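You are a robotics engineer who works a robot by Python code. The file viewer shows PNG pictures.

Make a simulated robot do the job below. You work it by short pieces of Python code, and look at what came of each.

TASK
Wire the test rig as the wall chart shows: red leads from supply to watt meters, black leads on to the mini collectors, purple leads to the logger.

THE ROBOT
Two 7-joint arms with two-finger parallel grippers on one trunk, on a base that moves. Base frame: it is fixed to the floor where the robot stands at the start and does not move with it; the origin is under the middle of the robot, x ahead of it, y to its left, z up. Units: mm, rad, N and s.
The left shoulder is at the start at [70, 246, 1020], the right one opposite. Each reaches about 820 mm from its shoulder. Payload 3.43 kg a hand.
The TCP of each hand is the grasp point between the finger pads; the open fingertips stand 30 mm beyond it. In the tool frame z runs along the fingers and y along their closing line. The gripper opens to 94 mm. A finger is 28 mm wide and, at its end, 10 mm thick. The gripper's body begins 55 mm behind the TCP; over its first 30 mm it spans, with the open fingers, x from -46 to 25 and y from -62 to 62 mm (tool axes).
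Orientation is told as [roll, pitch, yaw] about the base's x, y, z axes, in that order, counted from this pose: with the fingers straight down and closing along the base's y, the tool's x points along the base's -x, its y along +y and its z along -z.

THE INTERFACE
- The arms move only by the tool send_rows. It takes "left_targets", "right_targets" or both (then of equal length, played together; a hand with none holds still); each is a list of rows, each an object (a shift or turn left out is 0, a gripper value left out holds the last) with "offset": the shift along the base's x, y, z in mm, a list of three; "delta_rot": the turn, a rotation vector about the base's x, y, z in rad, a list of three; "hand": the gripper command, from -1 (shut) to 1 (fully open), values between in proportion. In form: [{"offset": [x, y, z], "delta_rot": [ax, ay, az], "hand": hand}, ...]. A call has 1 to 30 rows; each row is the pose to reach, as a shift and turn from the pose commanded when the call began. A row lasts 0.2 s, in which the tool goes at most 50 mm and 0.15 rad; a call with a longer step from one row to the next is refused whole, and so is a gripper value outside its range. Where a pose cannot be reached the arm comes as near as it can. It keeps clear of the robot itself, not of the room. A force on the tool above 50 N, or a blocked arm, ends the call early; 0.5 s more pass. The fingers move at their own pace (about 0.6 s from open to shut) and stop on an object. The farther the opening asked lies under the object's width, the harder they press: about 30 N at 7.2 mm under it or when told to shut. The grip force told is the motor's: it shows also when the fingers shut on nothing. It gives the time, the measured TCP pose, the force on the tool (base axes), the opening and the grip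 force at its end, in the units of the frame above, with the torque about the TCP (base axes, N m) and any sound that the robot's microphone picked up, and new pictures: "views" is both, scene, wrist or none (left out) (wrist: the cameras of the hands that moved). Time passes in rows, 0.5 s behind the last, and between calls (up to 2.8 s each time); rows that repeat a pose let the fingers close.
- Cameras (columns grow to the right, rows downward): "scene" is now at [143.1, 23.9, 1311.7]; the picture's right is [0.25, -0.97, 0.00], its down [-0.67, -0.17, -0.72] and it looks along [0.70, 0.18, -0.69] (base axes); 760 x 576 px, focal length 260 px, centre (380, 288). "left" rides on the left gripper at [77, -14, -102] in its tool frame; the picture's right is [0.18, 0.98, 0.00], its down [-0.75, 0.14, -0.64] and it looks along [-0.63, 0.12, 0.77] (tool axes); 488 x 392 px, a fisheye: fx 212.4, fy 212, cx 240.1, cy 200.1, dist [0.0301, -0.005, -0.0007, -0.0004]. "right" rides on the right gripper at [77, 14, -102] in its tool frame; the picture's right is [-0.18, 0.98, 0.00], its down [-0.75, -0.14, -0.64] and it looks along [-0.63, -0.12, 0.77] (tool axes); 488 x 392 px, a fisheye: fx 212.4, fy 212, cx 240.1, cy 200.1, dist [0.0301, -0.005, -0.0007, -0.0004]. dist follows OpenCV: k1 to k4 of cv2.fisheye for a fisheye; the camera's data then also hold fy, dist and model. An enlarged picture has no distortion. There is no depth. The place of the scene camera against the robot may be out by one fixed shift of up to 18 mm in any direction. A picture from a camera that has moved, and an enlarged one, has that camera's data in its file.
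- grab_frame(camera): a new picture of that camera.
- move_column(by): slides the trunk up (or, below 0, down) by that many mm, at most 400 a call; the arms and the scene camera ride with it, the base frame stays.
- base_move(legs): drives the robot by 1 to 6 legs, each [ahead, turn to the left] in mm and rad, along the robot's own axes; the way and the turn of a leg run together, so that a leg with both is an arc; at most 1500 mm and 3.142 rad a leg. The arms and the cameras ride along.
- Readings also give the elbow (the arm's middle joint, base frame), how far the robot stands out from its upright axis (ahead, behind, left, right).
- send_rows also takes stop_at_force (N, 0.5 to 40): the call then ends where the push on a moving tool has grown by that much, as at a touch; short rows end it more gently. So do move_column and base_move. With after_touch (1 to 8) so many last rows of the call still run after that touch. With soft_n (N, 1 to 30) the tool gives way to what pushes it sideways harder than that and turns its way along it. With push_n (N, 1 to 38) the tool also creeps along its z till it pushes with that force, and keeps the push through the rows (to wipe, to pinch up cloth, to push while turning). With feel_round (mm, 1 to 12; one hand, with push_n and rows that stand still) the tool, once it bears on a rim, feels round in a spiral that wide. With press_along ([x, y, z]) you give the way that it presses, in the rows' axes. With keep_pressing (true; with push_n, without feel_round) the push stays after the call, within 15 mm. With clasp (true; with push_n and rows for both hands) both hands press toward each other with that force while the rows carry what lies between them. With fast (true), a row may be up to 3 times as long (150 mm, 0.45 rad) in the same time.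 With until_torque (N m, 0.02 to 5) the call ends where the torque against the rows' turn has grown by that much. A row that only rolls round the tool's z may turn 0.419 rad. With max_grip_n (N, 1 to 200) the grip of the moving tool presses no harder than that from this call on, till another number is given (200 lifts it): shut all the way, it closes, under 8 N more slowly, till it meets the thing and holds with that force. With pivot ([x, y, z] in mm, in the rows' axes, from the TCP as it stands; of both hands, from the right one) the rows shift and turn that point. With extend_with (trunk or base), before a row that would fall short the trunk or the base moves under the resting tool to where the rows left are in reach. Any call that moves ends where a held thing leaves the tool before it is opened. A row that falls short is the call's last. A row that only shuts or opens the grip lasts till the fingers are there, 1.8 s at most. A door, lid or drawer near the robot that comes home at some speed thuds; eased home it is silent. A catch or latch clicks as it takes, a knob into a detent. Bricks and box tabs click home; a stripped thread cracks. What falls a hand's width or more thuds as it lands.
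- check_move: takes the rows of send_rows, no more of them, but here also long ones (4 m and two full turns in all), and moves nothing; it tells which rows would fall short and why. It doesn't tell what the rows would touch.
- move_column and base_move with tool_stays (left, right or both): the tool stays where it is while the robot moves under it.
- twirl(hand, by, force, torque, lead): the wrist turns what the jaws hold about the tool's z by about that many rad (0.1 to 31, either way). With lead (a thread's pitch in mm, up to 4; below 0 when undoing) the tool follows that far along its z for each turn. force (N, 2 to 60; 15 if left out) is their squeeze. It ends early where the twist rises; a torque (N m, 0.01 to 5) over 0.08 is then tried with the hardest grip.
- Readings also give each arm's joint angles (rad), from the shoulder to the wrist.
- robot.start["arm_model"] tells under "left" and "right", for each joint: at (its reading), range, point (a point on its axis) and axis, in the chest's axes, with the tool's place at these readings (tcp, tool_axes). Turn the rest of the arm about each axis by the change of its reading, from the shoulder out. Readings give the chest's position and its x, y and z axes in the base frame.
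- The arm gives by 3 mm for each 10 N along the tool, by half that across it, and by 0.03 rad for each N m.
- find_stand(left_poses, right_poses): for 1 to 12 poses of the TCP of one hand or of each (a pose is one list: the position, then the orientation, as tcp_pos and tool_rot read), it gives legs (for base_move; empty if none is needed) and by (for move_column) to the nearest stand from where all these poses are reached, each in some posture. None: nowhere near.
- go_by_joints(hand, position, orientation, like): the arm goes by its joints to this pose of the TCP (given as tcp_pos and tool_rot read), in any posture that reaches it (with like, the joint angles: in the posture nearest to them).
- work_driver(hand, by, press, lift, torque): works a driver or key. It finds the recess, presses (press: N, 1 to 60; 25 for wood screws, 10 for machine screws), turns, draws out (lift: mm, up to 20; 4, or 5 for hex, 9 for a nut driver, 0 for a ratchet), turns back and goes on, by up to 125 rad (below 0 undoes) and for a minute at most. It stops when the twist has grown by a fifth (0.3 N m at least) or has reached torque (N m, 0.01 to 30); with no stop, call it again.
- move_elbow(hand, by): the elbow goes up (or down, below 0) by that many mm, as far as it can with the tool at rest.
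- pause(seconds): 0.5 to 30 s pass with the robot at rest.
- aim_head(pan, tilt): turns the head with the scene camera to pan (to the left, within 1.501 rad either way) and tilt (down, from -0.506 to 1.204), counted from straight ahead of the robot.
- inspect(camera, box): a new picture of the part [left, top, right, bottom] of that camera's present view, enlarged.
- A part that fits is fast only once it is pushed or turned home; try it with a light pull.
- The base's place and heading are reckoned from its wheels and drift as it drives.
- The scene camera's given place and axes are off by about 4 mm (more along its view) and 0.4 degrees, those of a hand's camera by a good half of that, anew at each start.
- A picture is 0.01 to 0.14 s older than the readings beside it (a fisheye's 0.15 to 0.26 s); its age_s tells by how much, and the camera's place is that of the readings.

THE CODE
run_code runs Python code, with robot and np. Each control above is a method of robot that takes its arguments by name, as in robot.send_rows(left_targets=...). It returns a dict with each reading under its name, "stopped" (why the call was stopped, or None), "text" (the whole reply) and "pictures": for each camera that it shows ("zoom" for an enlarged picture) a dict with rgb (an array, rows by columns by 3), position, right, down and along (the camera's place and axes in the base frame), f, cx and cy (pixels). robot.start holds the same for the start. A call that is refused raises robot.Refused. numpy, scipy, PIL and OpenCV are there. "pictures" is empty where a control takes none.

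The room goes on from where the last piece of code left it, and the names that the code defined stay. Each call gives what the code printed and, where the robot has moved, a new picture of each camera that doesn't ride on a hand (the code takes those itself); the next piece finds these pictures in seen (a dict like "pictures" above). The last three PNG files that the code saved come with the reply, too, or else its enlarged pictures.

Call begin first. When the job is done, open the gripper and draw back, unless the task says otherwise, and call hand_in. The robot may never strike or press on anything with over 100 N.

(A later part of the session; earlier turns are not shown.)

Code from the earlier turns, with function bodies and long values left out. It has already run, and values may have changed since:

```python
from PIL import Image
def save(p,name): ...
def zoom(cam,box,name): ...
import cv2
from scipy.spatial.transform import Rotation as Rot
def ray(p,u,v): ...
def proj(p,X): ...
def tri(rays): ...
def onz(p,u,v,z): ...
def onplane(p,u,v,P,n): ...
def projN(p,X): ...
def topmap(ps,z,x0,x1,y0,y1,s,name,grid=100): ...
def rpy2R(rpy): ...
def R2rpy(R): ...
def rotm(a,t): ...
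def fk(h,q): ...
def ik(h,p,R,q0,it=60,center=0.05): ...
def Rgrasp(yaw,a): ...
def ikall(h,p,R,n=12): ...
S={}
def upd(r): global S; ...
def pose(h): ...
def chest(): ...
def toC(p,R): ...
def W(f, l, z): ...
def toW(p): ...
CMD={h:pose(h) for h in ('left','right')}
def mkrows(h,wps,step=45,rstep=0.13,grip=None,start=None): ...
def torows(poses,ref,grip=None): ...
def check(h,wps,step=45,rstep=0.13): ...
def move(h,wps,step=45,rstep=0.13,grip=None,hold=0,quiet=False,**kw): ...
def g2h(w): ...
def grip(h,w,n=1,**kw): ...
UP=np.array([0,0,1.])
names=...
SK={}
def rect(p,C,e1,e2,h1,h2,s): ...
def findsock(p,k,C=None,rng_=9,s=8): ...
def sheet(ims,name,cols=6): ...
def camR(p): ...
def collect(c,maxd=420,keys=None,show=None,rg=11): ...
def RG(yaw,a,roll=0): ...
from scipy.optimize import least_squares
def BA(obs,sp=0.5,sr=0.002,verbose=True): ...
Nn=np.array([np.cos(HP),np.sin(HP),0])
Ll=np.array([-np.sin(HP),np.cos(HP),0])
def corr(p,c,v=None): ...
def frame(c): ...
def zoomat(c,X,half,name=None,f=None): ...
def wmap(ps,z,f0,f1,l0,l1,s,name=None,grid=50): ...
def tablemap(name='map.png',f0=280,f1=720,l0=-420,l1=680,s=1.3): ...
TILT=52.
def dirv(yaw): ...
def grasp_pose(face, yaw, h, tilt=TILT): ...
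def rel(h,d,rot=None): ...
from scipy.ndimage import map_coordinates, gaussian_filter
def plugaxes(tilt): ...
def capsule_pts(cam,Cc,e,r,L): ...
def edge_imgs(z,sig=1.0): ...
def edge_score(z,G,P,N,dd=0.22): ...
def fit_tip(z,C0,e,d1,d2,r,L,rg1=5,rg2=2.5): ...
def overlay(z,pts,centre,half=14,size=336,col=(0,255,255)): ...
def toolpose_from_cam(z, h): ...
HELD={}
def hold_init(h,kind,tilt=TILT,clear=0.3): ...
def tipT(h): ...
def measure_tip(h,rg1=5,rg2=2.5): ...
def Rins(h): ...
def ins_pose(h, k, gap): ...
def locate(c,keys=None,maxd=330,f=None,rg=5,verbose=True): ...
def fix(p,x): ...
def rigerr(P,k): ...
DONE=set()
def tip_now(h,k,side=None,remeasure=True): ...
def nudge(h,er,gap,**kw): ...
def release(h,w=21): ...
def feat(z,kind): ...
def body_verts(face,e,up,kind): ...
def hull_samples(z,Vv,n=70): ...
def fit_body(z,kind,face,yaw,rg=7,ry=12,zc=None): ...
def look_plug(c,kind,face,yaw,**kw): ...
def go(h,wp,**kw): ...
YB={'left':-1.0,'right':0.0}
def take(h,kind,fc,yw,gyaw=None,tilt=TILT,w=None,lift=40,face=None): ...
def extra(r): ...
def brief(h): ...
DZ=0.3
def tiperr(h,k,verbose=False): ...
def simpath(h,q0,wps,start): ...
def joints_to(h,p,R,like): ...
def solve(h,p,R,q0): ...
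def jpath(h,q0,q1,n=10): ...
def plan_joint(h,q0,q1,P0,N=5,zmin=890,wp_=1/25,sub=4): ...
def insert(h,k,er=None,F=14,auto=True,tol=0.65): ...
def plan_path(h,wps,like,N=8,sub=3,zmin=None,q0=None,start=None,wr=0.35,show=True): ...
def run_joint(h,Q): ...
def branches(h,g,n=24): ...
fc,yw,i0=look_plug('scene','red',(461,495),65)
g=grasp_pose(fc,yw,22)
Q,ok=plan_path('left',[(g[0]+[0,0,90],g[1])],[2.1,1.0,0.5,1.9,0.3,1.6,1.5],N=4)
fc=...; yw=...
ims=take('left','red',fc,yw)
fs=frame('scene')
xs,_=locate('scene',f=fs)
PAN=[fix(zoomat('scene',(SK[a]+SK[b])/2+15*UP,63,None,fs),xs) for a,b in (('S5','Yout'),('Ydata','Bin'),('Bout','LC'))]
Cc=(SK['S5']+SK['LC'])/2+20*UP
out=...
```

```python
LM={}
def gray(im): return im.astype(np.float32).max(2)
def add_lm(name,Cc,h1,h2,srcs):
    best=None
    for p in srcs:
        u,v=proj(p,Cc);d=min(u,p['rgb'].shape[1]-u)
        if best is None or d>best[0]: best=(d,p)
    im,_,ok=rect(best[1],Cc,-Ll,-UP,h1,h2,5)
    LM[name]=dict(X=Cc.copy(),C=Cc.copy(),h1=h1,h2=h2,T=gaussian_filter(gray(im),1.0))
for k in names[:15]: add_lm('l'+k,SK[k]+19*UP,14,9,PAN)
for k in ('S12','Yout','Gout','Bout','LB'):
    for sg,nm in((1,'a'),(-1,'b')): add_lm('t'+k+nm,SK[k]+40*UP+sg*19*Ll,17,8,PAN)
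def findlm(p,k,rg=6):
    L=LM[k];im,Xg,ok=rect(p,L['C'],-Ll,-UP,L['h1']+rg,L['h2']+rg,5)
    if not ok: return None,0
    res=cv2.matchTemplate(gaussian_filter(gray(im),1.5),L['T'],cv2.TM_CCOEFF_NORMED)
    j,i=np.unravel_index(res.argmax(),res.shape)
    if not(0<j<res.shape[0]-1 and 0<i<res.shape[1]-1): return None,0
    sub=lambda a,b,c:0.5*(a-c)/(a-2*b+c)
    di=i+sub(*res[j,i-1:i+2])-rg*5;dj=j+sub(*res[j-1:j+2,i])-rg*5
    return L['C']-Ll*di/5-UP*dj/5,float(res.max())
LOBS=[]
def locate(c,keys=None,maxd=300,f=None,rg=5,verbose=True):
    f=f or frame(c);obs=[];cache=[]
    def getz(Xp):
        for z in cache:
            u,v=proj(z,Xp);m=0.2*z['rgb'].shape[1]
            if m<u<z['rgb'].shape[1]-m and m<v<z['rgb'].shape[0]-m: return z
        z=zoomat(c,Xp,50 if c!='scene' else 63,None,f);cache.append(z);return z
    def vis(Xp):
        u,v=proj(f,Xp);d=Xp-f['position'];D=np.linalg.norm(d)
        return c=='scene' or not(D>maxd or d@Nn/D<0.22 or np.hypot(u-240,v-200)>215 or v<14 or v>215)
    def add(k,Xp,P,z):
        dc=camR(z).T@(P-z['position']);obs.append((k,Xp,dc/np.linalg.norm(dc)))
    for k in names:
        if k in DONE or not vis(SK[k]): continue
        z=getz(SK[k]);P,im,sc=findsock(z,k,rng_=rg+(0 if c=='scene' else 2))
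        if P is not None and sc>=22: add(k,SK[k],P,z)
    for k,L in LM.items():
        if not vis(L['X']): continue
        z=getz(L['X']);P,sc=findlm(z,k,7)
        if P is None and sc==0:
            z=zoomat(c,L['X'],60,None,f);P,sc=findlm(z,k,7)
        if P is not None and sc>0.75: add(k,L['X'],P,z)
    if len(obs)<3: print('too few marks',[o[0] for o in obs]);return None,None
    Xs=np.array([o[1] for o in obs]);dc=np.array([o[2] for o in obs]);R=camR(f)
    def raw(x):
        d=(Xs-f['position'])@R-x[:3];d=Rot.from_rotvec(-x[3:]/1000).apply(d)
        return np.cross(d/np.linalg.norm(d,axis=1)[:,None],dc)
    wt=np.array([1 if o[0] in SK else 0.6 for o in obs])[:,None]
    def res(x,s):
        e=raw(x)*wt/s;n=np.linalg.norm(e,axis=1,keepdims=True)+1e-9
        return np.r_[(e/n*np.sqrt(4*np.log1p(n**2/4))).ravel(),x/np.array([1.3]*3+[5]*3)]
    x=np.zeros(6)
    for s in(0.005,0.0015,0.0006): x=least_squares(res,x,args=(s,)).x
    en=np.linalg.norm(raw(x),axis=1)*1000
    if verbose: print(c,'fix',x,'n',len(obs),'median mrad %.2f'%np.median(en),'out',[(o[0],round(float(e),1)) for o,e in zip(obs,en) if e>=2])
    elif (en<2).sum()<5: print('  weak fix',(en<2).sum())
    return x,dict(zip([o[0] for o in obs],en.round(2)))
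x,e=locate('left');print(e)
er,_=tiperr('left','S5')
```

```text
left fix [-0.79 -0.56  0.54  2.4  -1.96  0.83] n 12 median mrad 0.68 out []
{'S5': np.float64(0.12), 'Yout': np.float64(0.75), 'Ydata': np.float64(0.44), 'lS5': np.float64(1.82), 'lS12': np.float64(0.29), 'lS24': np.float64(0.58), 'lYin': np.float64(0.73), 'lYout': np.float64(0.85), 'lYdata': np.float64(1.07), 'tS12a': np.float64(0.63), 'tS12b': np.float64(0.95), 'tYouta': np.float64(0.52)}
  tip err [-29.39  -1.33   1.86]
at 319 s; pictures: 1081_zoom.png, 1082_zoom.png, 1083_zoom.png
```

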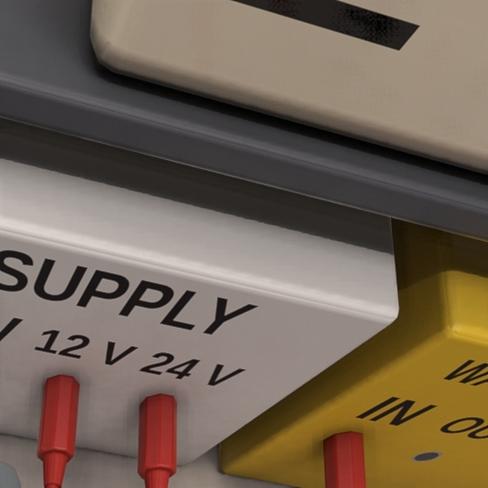

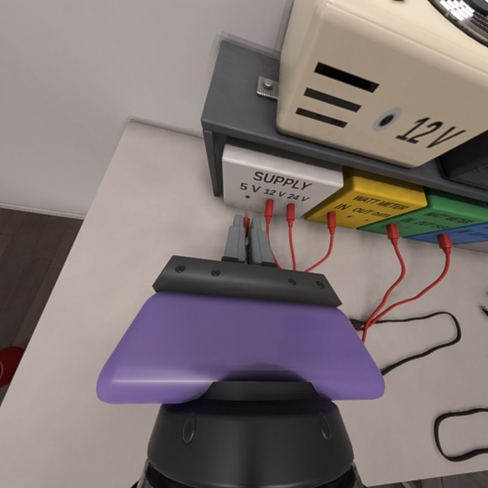

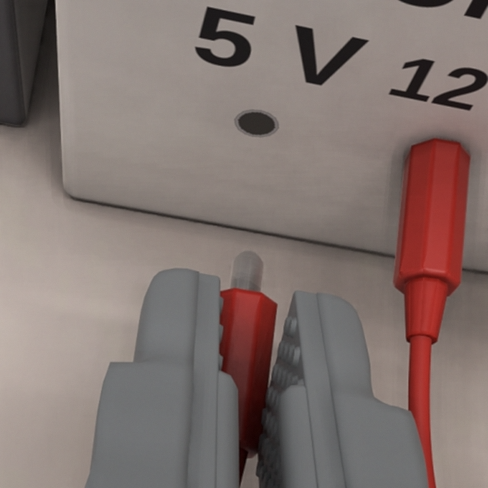

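```python
if insert('left','S5'):
    move('left',[(W(530,520,1060),RG(0,30))],quiet=True)
    ps=tablemap()
```

```text
tip err [-29.4   -1.33   1.86]
  tip err [-6.74 -0.64  0.09]
  ! ['heard: snap', 'stopped in row 21 (left hand): force stop']
left t 325.3 W [634.8 432.9 863.4] F [-7.2, 1.4, 1.6] w 9.8 g 30.3 q [1.93 1.18 0.74 1.62 0.64 0.4  1.05]
  tip err [ 7.04  0.02 -0.2 ]
snap True good True
left width 21.0 force 0.1 F [0.0, -0.4, -0.4]
left t 328.6 W [597.1 433.  924.4] F [-0.5, -0.8, 0.2] w 21.0 g 0.0 q [2.22 1.4  0.66 1.85 0.76 0.6  0.72]
at 330 s; pictures: scene, s.png, map.png
```

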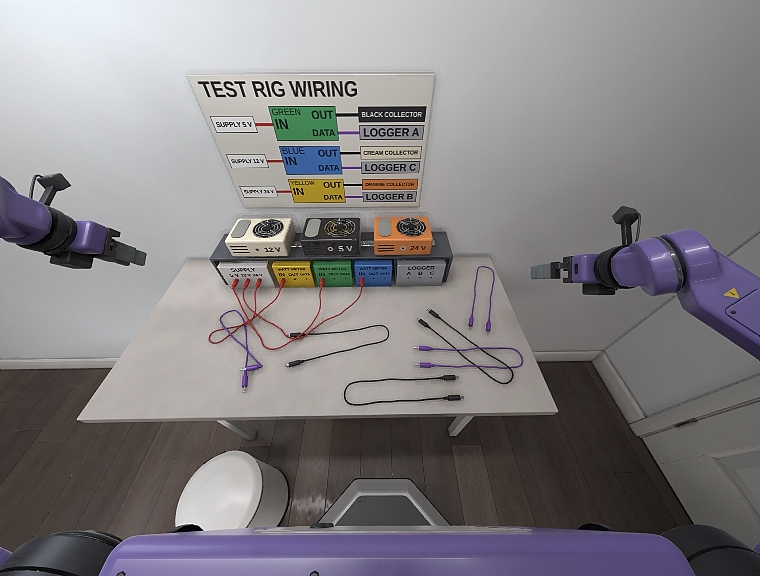

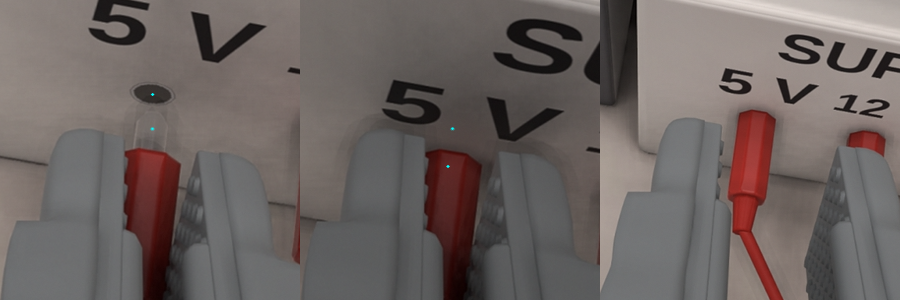

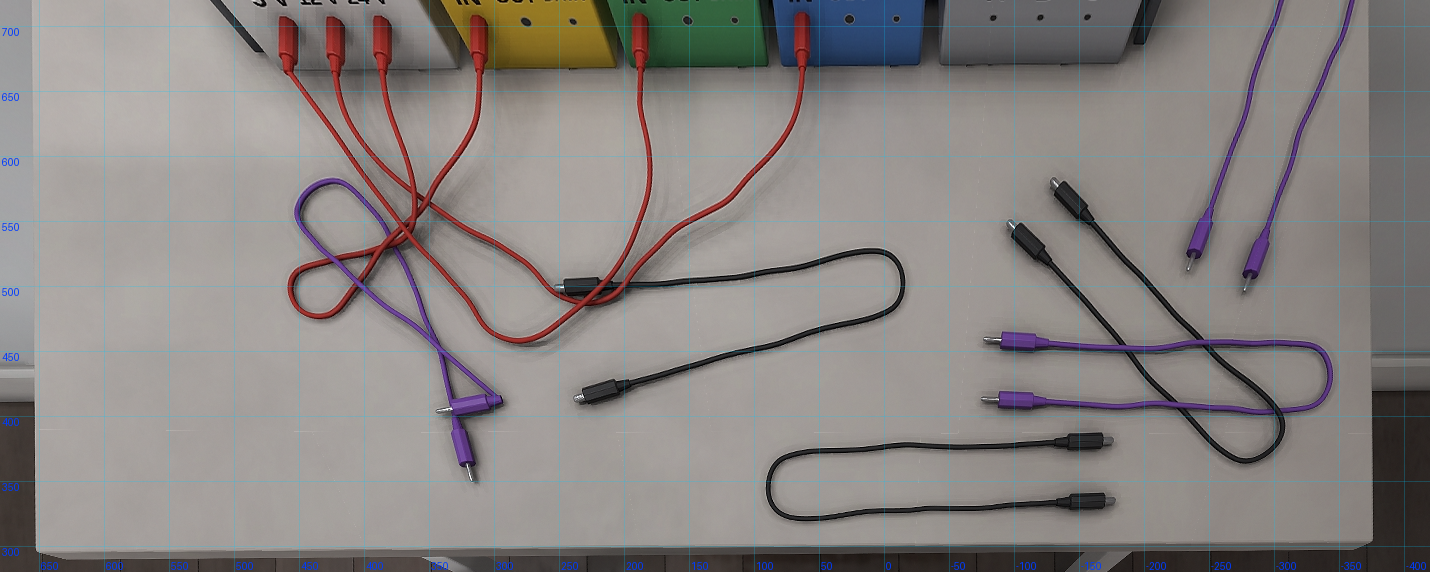

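```python
fs=frame('scene')
zoomat('scene',W(470,220,805),42,'z1.png',fs);zoomat('scene',W(430,-250,805),55,'z2.png',fs)
fc,yw,i0=look_plug('scene','black',(415,232),105)
g=grasp_pose(fc,yw,22)
sq=branches('left',g);sq=branches('right',g)
sheet([i0],'s.png',1)
```

```text
plug face [414.57 229.66] yaw 106.2 score 0.38
left 0.48 [1.99 0.08 0.64 1.67 1.33 1.98 2.39] elbow [344. 251.  97.]
left 0.47 [ 2.    0.07  0.63  1.67 -0.5  -1.97  0.54] elbow [344. 248.  99.]
right 0.54 [ 1.22  0.14  1.57  1.4   1.67  0.89 -1.14] elbow [ 343. -257. -100.]
right 0.53 [ 1.37  0.13  1.39  1.4  -0.8  -0.75  2.34] elbow [ 354. -254.  -63.]
right 0.38 [ 1.72 -0.02  0.97  1.4   0.05 -0.55  1.76] elbow [ 358. -216.   26.]
right 0.3 [ 0.65 -0.07  2.27  1.4   0.72  1.54 -1.37] elbow [ 259. -202. -217.]
right 0.13 [ 1.98 -0.27  0.61  1.4  -2.48  0.69 -2.28] elbow [ 331. -152.   86.]
at 330 s; pictures: z1.png, z2.png, s.png
```

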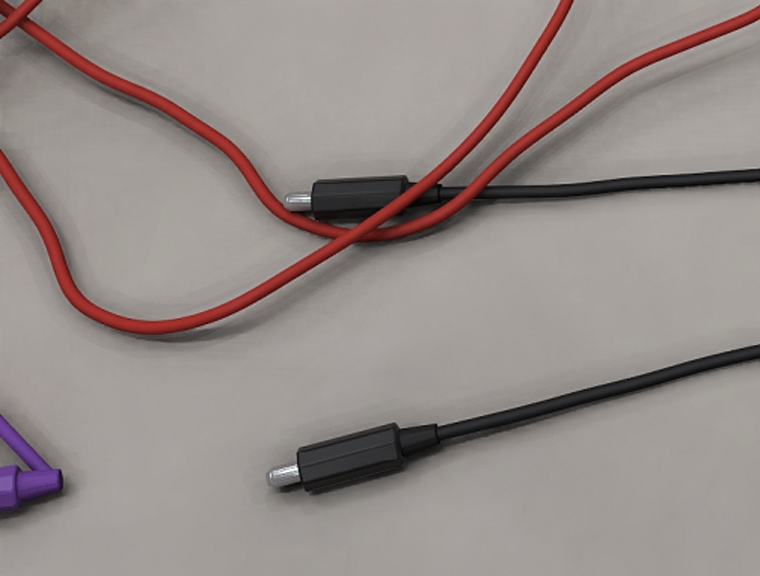

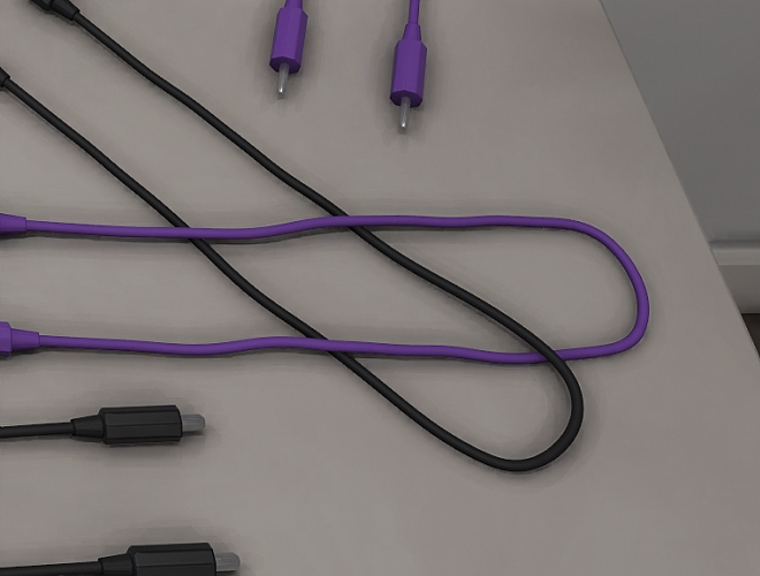

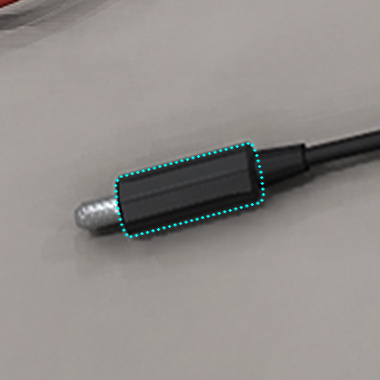

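```python
Q,ok=plan_path('right',[(W(490,-80,980),RG(50,48)),(g[0]+[0,0,80],g[1])],[1.45,0.2,1.45,1.4,1.7,0.85,-1.1],N=6)
if ok and run_joint('right',Q):
    go('right',[g],grip=g2h(28),hold=2,step=30)
    fc,yw,i1=look_plug('right','black',fc,yw,rg=9)
    sheet([i0,i1],'s.png',2)
```

```text
plan: end err 0.0 margin 0.57, max dev 4 mm 4 deg, lowest 932, max step 0.45
[[ 2.29  1.57  0.99  2.14  0.88  1.27  0.29]
 [ 2.1   1.47  1.13  2.24  0.99  1.11  0.29]
 [ 1.9   1.29  1.28  2.26  1.09  0.96  0.24]
 [ 1.72  1.07  1.42  2.18  1.2   0.85  0.09]
 [ 1.56  0.8   1.52  2.05  1.35  0.8  -0.19]
 [ 1.45  0.5   1.59  1.83  1.53  0.85 -0.58]
 [ 1.37  0.17  1.61  1.49  1.71  0.95 -1.03]]
right t 337.2 W [426.3 195.7 924.1] F [-0.1, 0.6, -0.6] w 94.1 g 0.0 q [ 1.37  0.17  1.61  1.49  1.7   0.96 -1.02]
right t 338.4 W [424.3 193.9 851.4] F [0.6, -0.6, -0.1] w 28.0 g 0.1 q [ 1.24  0.15  1.57  1.42  1.68  0.89 -1.12]
plug face [419.28 226.75] yaw 106.7 score 0.64
at 338 s; pictures: scene, s.png
```

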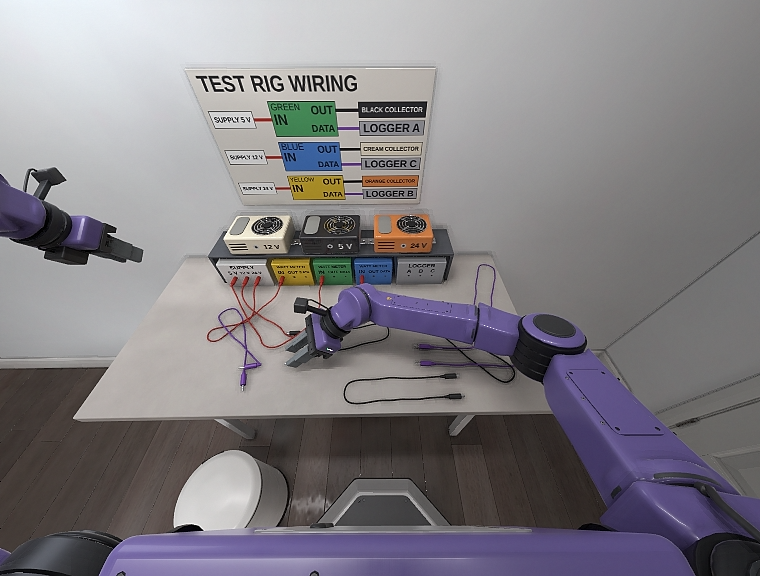

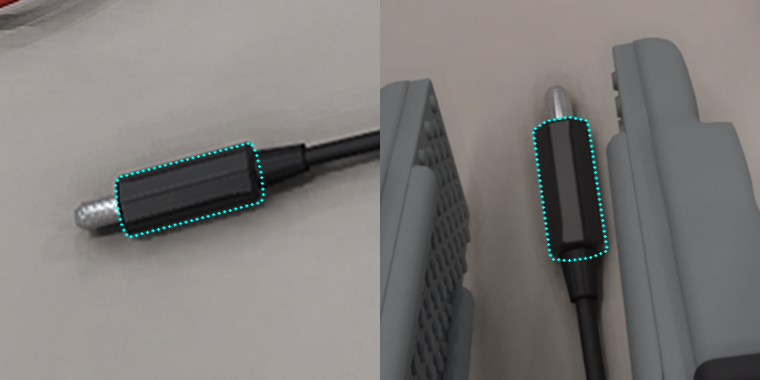

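```python
ims=take('right','black',fc,yw)
if ims: sheet(ims,'s.png',2)
print(S['chest position'])
```

```text
! ['stopped in row 10 (right hand): force stop']
touch at z 829.2 (expected 829.8) F [0.1, -0.9, 0.5]
right width 10.1 force 30.1 F [0.2, -0.5, -0.1]
tip s 43.21 y 0.77 hg -24.30 (moved 0.26 0.77) score 4.80
right t 345.5 W [427.8 190.8 868.7] F [-0.1, 0.6, 0.0] w 10.1 g 29.5 q [ 1.27  0.16  1.58  1.43  1.69  0.93 -1.12]
tip s 43.19 y 0.69 hg -24.30 (moved -0.01 -0.08) score 7.19
[125.6, 127.0, 1105.5]
at 346 s; pictures: scene, s.png
```

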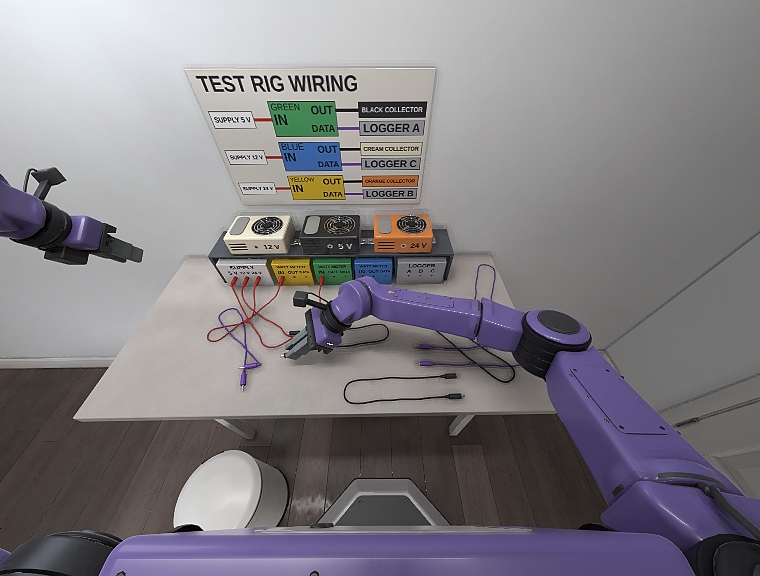

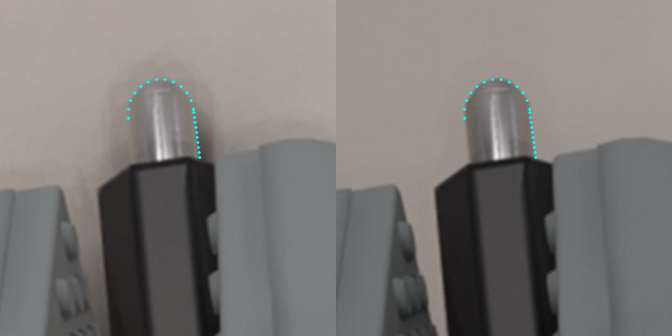

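```python
YB['right']=0.7
def column(by):
    upd(robot.move_column(by=by))
    for h in CMD: CMD[h]=(CMD[h][0]+UP*by,CMD[h][1])
    print('chest',S['chest position'],extra(S))
go('right',[(W(450,190,950),RG(95,TILT)),(W(480,200,1100),RG(85,TILT))],step=20)
column(100)
go('right',[(W(490,200,1250),RG(85,TILT))],step=8,stop_at_force=3)
fs=frame('scene');zoomat('scene',W(490,210,820),42,'z.png',fs);
```

```text
right t 348.7 W [ 481.   199.  1099.5] F [-0.6, 0.8, -0.5] w 10.1 g 29.1 q [ 1.71  0.15  1.73  1.45  1.59  1.01 -0.48]
chest [125.0, 127.0, 1205.2] []
right t 353.2 W [ 490.8  200.9 1248.8] F [0.4, -0.2, -0.9] w 10.1 g 30.2 q [ 1.78  0.1   1.77  1.33  1.64  1.11 -0.56]
at 353 s; pictures: scene, z.png
```

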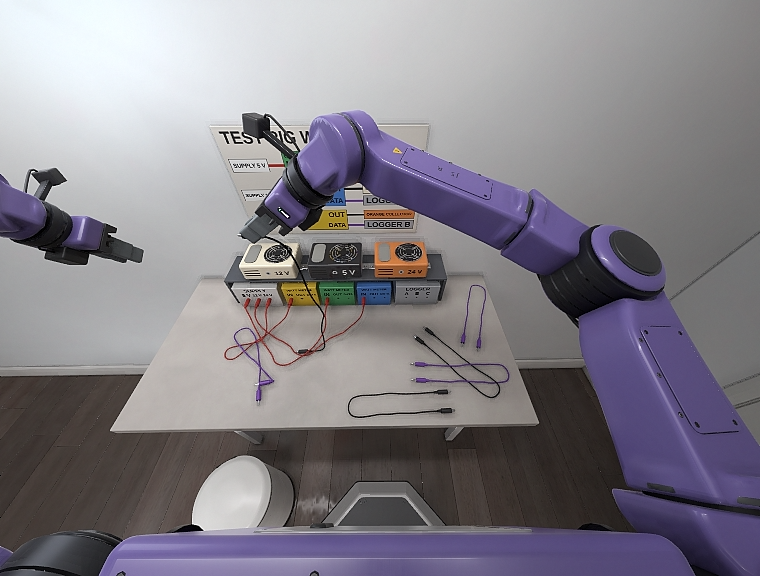

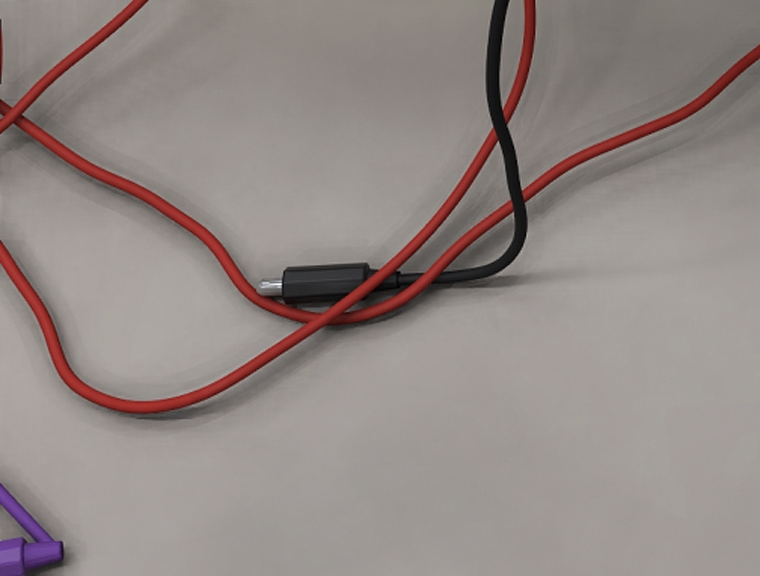

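```python
go('right',[(W(485,200,1320),RG(85,TILT))],step=6,stop_at_force=3)
fs=frame('scene');zoomat('scene',W(490,210,820),42,'z.png',fs);
```

```text
right t 356.5 W [ 486.3  198.6 1318.7] F [0.9, -0.4, 0.2] w 10.1 g 29.8 q [ 1.91  0.05  1.83  1.2   1.69  1.24 -0.61]
at 357 s; pictures: scene, z.png
```

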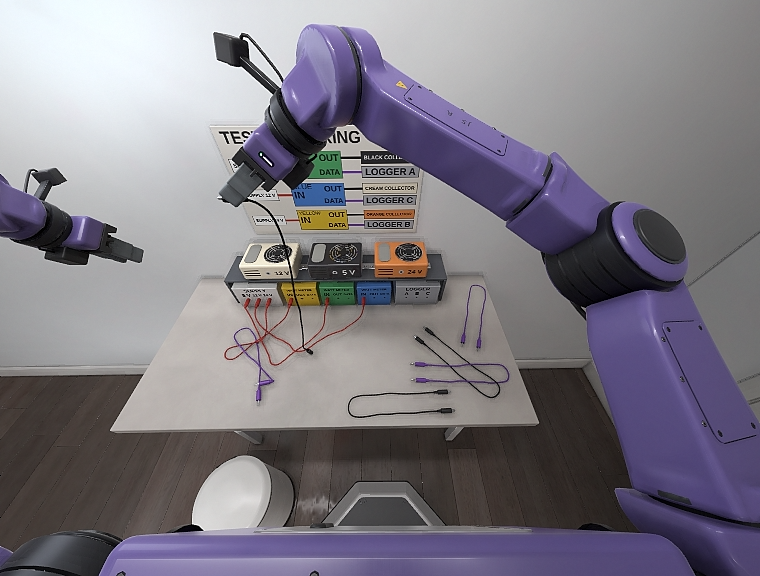

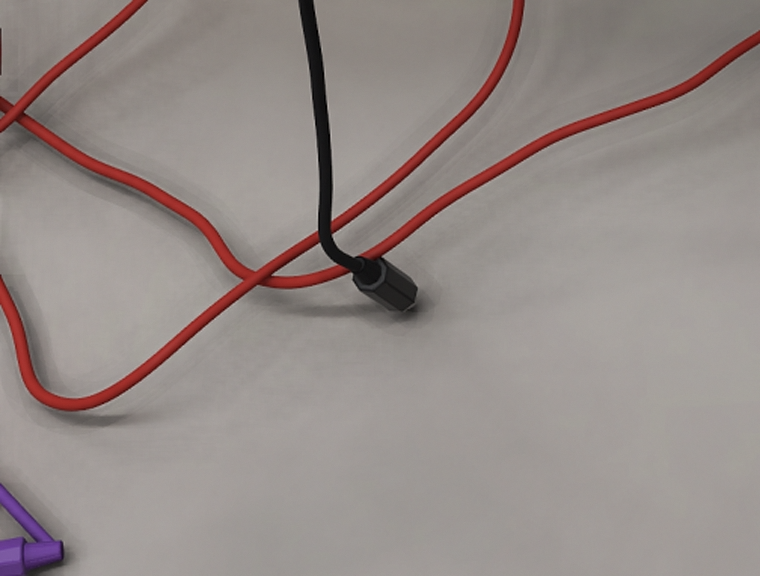

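```python
go('right',[(W(470,210,1345),RG(85,TILT)),(W(430,270,1345),RG(85,TILT))],step=8,quiet=True)
upd(robot.pause(seconds=5))
go('right',[(W(425,265,1318),RG(85,TILT))],step=6)
fs=frame('scene');zoomat('scene',W(440,210,820),55,'z.png',fs);
```

```text
right t 366.6 W [ 426.2  265.7 1318.4] F [-1.0, 0.1, -0.9] w 10.1 g 30.0 q [ 1.96 -0.1   1.82  1.21  1.64  1.15 -0.4 ]
at 367 s; pictures: scene, z.png
```

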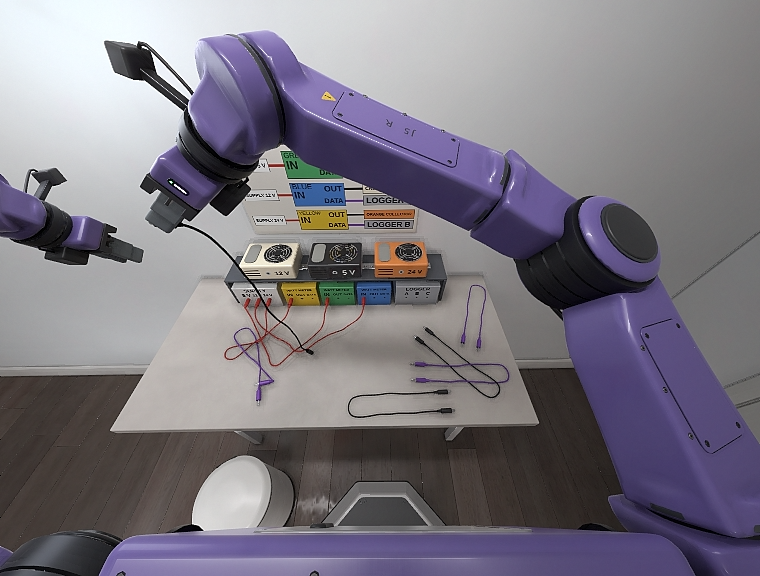

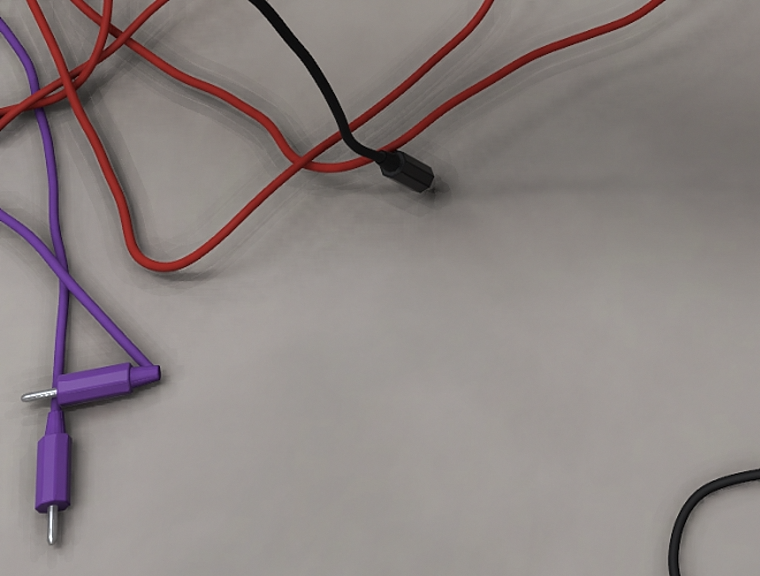

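```python
column(40)
go('right',[(W(440,260,1385),RG(85,TILT))],step=6)
upd(robot.pause(seconds=5))
fs=frame('scene');zoomat('scene',W(440,210,820),55,'z.png',fs);
```

```text
chest [125.7, 127.9, 1245.0] []
right t 369.6 W [ 440.1  260.6 1385.9] F [0.3, -0.3, 0.7] w 10.1 g 30.4 q [ 2.01 -0.13  1.84  1.08  1.69  1.22 -0.51]
at 376 s; pictures: scene, z.png
```

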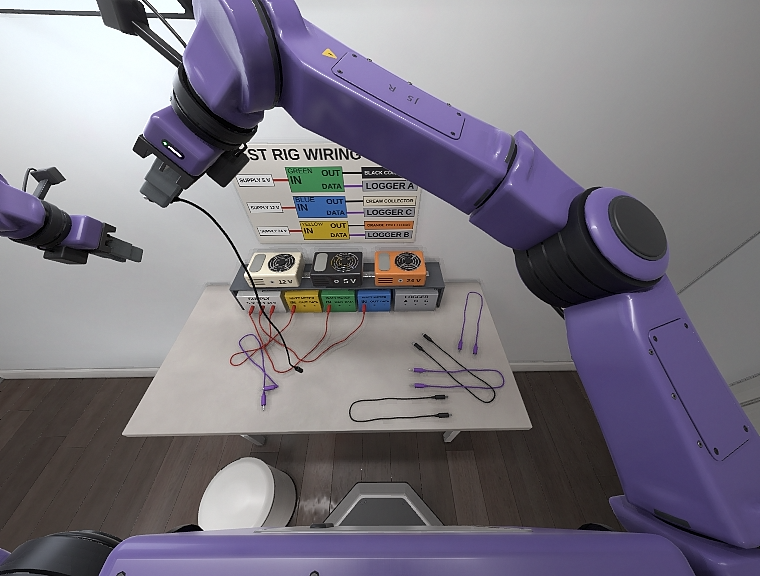

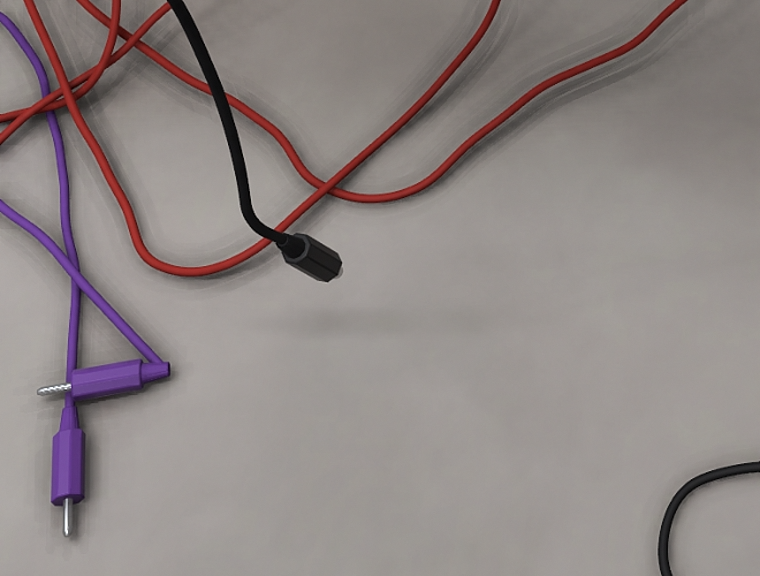

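```python
go('right',[(W(435,250,1345),RG(85,TILT)),(W(425,170,1325),RG(85,TILT)),(W(420,100,1290),RG(80,TILT))],step=10,quiet=True)
go('right',[(W(460,40,1220),RG(60,TILT))],step=15,quiet=True)
column(-100)
go('right',[(W(530,10,1000),RG(25,TILT)),(W(560,25,900),RG(0,TILT))],step=18,rstep=0.08)
```

```text
chest [126.1, 126.6, 1147.4] []
right t 388.7 W [563.2  26.5 899.8] F [-0.6, 0.2, 0.5] w 10.0 g 30.1 q [1.53 0.24 1.24 1.71 0.08 1.56 1.33]
at 389 s; pictures: scene
```

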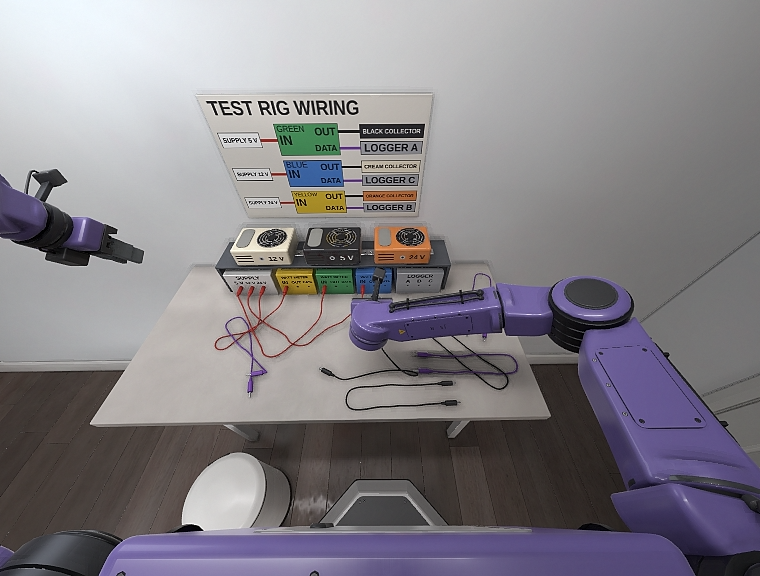

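```python
go('right',[ins_pose('right','Bout',25)],step=20,hold=2)
pv=(W(560,220,900),RG(-72,70))
Q,ok=plan_path('left',[(W(540,380,980),RG(-35,50)),pv],[1.8,0.9,1.0,1.5,1.9,0.9,-1.2],N=5,show=False)
if ok and run_joint('left',Q):
    er=tip_now('right','Bout','left')
```

```text
right t 389.8 W [601.7  26.5 862.8] F [-0.9, 0.3, -0.3] w 10.0 g 29.5 q [1.44 0.19 1.25 1.51 0.08 1.4  1.33]
plan: end err 0.0 margin 0.52, max dev 4 mm 5 deg, lowest 900, max step 0.43
posture differs or force
left t 393.0 W [ 536.4  410.2 1003.9] F [-0.1, -0.1, 0.9] w 21.0 g 0.1 q [ 2.45  1.61  0.68  1.84  1.6   0.98 -0.66]
at 393 s; pictures: scene
```

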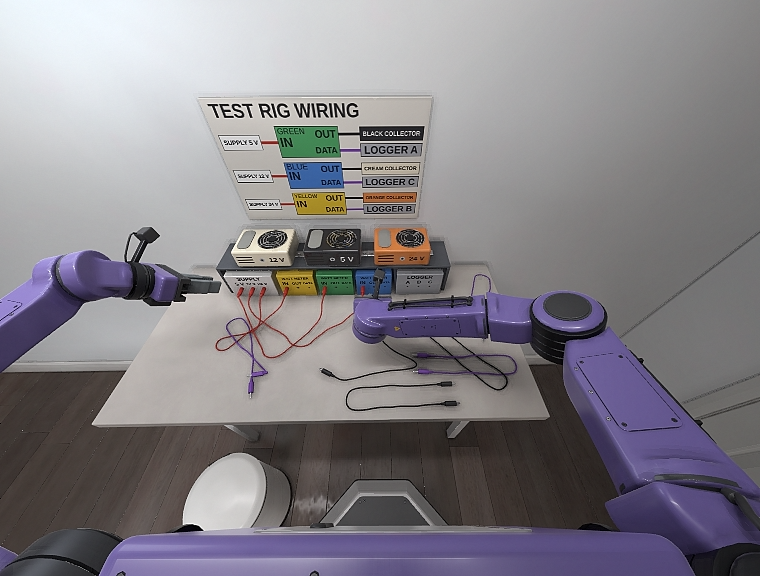

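```python
if go('left',[pv],step=30,hold=2):
    er=tip_now('right','Bout','left')
```

```text
left t 395.2 W [557.5 220.1 899.1] F [-0.1, 0.4, -0.5] w 21.0 g 0.1 q [ 1.36  1.11  1.31  1.52  2.8   0.87 -2.1 ]
tip s 43.11 y -0.01 hg -24.30 (moved -0.08 -0.70) score 7.24
right fix [ 0.47 -0.54  0.78  0.24  1.2  -0.77] n 25 median mrad 0.28 out []
own cam: tip centre err (n,l,z) [-27.17   0.67  -2.76]
left fix [ 2.61 -1.87  0.95 -2.46  1.27 -1.78] n 18 median mrad 0.65 out []
side: depth change -2.68 miss 0.23 score 5.94 err [-28.67   0.45  -0.54]
at 395 s; pictures: scene, s.png
```

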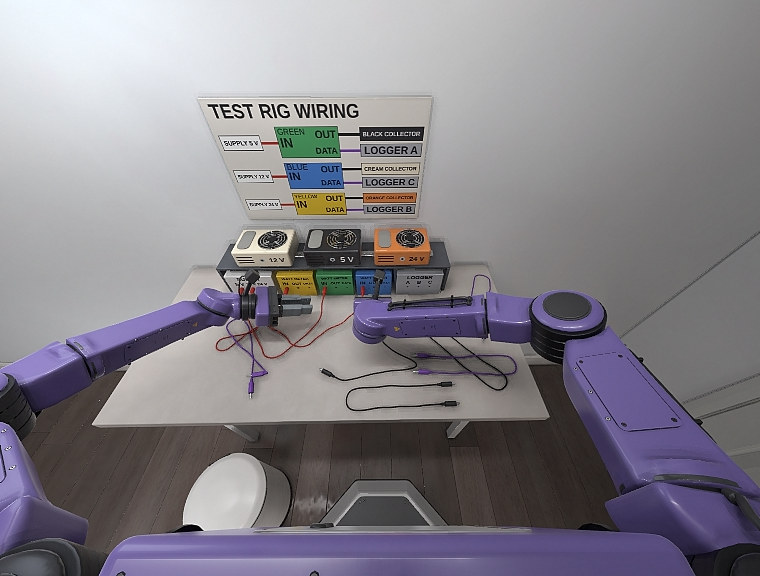

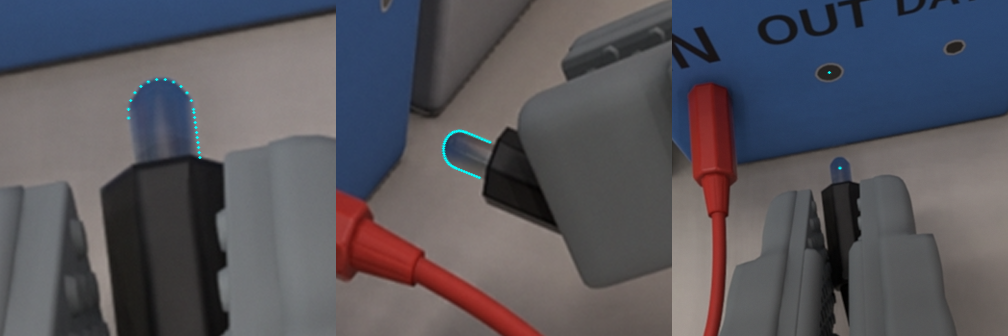

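```python
def use_tri(h):
    H=HELD[h];e,y,u=plugaxes(H['tilt']);T=H['tri'];old=(H['s'],H['hg'])
    H['s'],H['y'],H['hg']=T@e,T@y,T@u+DZ*0.7
    print('s,hg',old,'->',H['s'],H['hg'])
use_tri('right')
HB={'left':(0,0),'right':(-1.2,2.5)}
_hold_init=hold_init
def hold_init(h,kind,tilt=TILT,clear=0.3):
    _hold_init(h,kind,tilt,clear);HELD[h]['s']+=HB[h][0];HELD[h]['hg']+=HB[h][1]
good=insert('right','Bout')
```

```text
s,hg (np.float64(43.10977783945464), np.float64(-24.301994810263857)) -> 41.81766963684817 -21.747768132417317
  tip err [-28.47   0.44  -0.51]
  tip err [-7.58  0.67  1.94]
  tip err [-5.79  0.19  1.46]
  tip err [-5.75 -0.63  0.82]
  tip err [-5.57 -0.36 -0.32]
  ! ['heard: snap']
right t 401.9 W [635.3  26.3 863.6] F [-12.2, -0.7, 0.3] w 10.1 g 30.1 q [1.41 0.14 1.27 1.33 0.15 1.28 1.29]
  tip err [ 6.9   0.21 -0.36]
snap True good True
right width 21.0 force 0.0 F [0.1, -0.2, -0.1]
right t 405.1 W [602.3  24.6 923.5] F [-0.6, 0.0, -0.4] w 21.0 g 0.1 q [1.55 0.22 1.28 1.58 0.17 1.45 1.27]
at 405 s; pictures: scene, s.png
```

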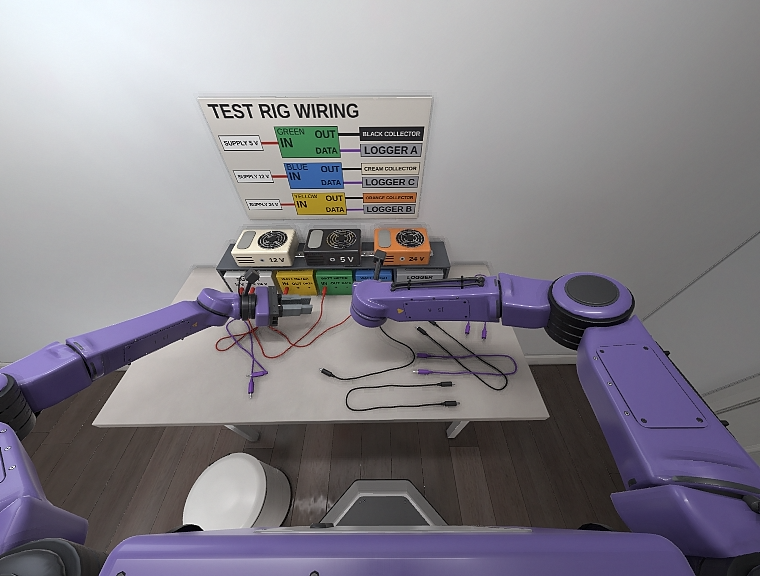

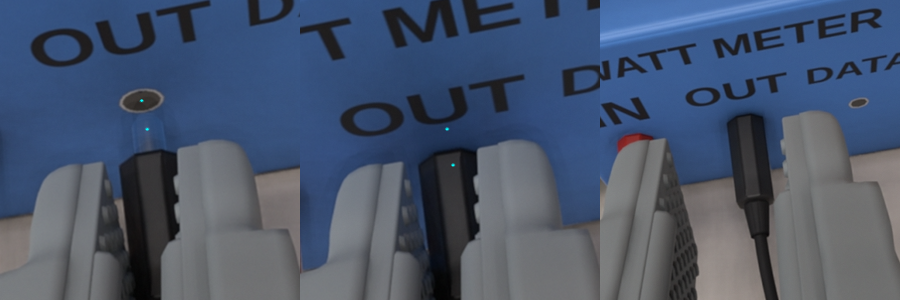

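```python
move('right',[(W(540,-150,1000),RG(0,45)),(W(530,-420,1060),RG(0,35))],quiet=True)
move('left',[(W(540,350,980),RG(-35,50)),(W(530,500,1060),RG(0,35))],quiet=True)
fs=frame('scene');xs,_=locate('scene',f=fs)
PC={k:fix(zoomat('scene',SK[k],50,None,fs),xs) for k in names[15:]}
sheet([rect(PC[k],SK[k],-Ll,-UP,90,35,2.5)[0] for k in PC],'c.png',3)
ps=tablemap()
```

```text
scene fix [ 0.15  0.12 -0.28  0.28  0.22  0.33] n 36 median mrad 0.04 out []
at 411 s; pictures: scene, c.png, map.png
```

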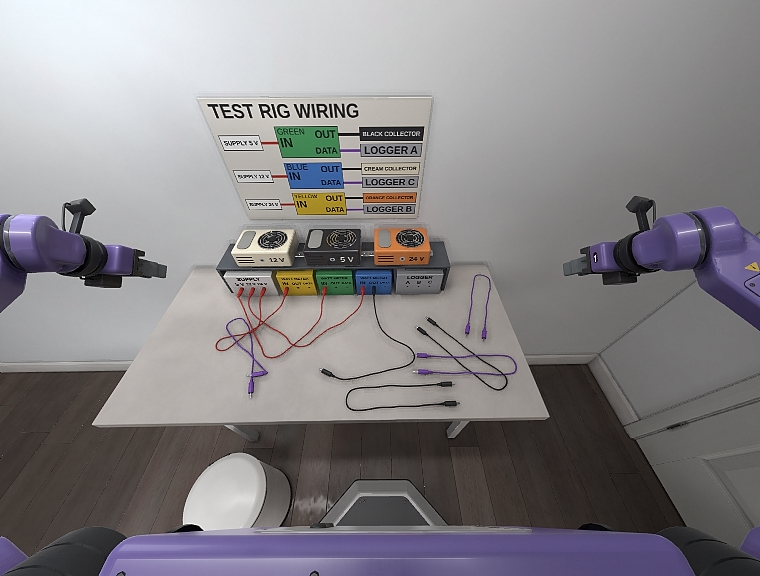

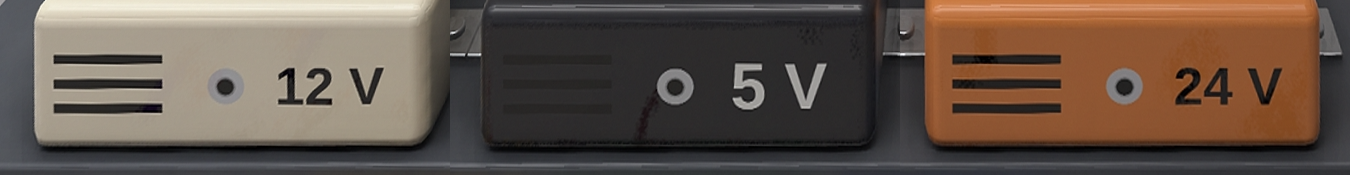

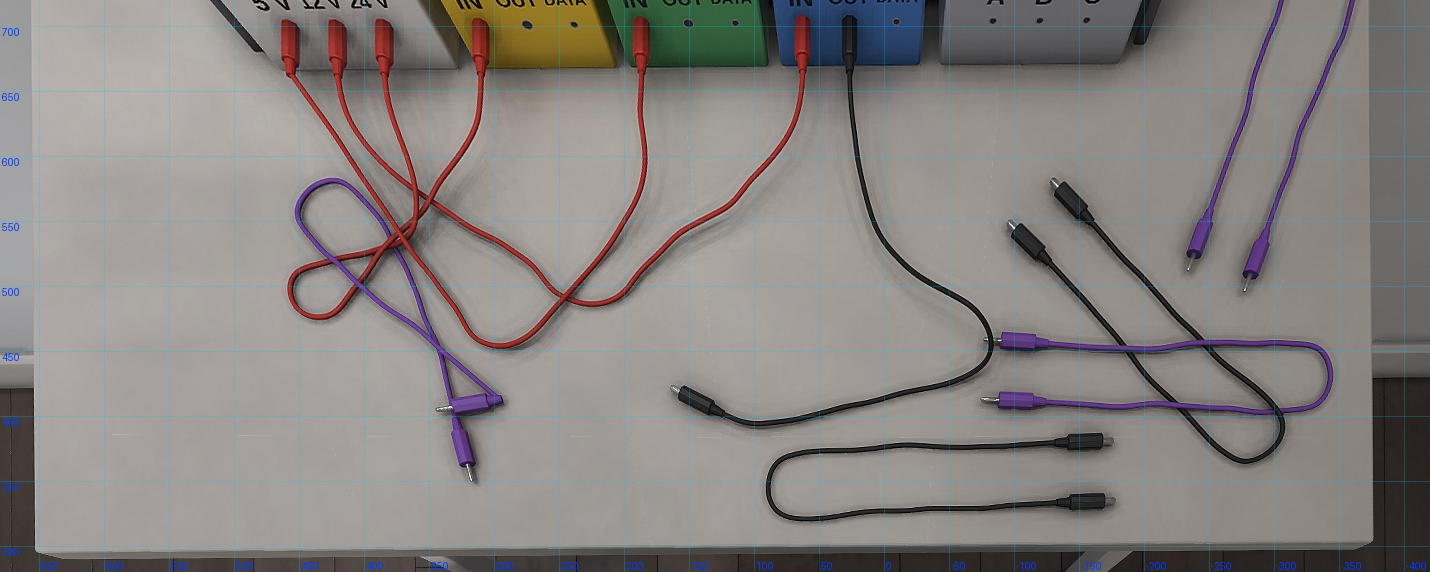

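```python
for k in PC:
    add_lm('d'+k,SK[k]-31.5*Ll,13,11,[PC[k]]);add_lm('v'+k,SK[k]-54*Ll,10,11,[PC[k]])
    if k!='black':
        add_lm('r'+k,SK[k]+28*Ll+1*UP,9,15,[PC[k]]);add_lm('q'+k,SK[k]+64*Ll+1*UP,9,15,[PC[k]])
fc,yw,i0=look_plug('scene','black',(418,157),62)
g=grasp_pose(fc,yw,22)
sq=branches('left',g)
print(S['left_joint angles'])
sheet([i0],'s.png',1)
```

```text
plug face [417.52 155.54] yaw 62.8 score 0.60
left 0.49 [1.73 0.09 0.89 1.91 0.5  2.23 2.15] elbow [360. 250.  27.]
left 0.37 [ 1.86 -0.03  0.78  1.91 -1.05 -1.99  0.49] elbow [353. 218.  62.]
[2.128, 1.607, 1.201, 1.805, 1.079, 1.365, -0.164]
at 411 s; pictures: s.png
```

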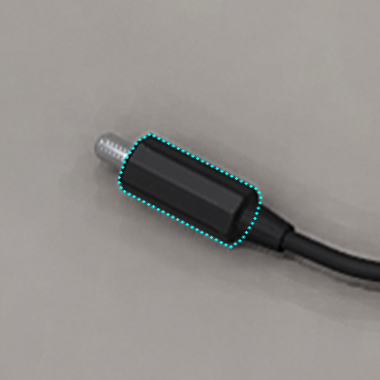

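```python
def run_joint(h,Q):
    for q in Q[1:]:
        c,Rc=chest();p,R,_,_=fk(h,q);p=c+Rc@p;R=Rc@R
        upd(robot.go_by_joints(hand=h,position=[float(x) for x in p],orientation=[float(x) for x in R2rpy(R)],like=[float(x) for x in q]))
        CMD[h]=(p,R);ex=extra(S)
        if ex: print('  !',ex)
        if S['stopped'] or np.abs(np.array(S[h+'_joint angles'])-q).max()>0.8 or np.linalg.norm(S[h+'_wrist_force'])>4: print('posture differs or force',q);brief(h);return False
    brief(h);return True
Q,ok=plan_path('left',[(W(500,300,980),RG(25,48)),(g[0]+[0,0,70],g[1])],sq[0],N=6,show=False)
if ok and run_joint('left',Q):
    go('left',[g],grip=g2h(28),hold=2,step=30)
    fc,yw,i1=look_plug('left','black',fc,yw,rg=9)
    sheet([i0,i1],'s.png',2)
```

```text
plan: end err 0.0 margin 0.48, max dev 3 mm 7 deg, lowest 922, max step 0.46
left t 418.9 W [401.3 124.5 922.4] F [0.8, -0.7, -0.3] w 21.0 g 0.0 q [1.99 0.08 0.91 2.02 0.75 2.15 2.16]
left t 419.9 W [400.4 123.7 850.5] F [0.1, 0.1, 0.7] w 28.0 g 0.1 q [1.81 0.02 0.82 1.92 0.66 2.09 2.26]
plug face [417.39 150.92] yaw 63.1 score 0.62
at 420 s; pictures: scene, s.png
```

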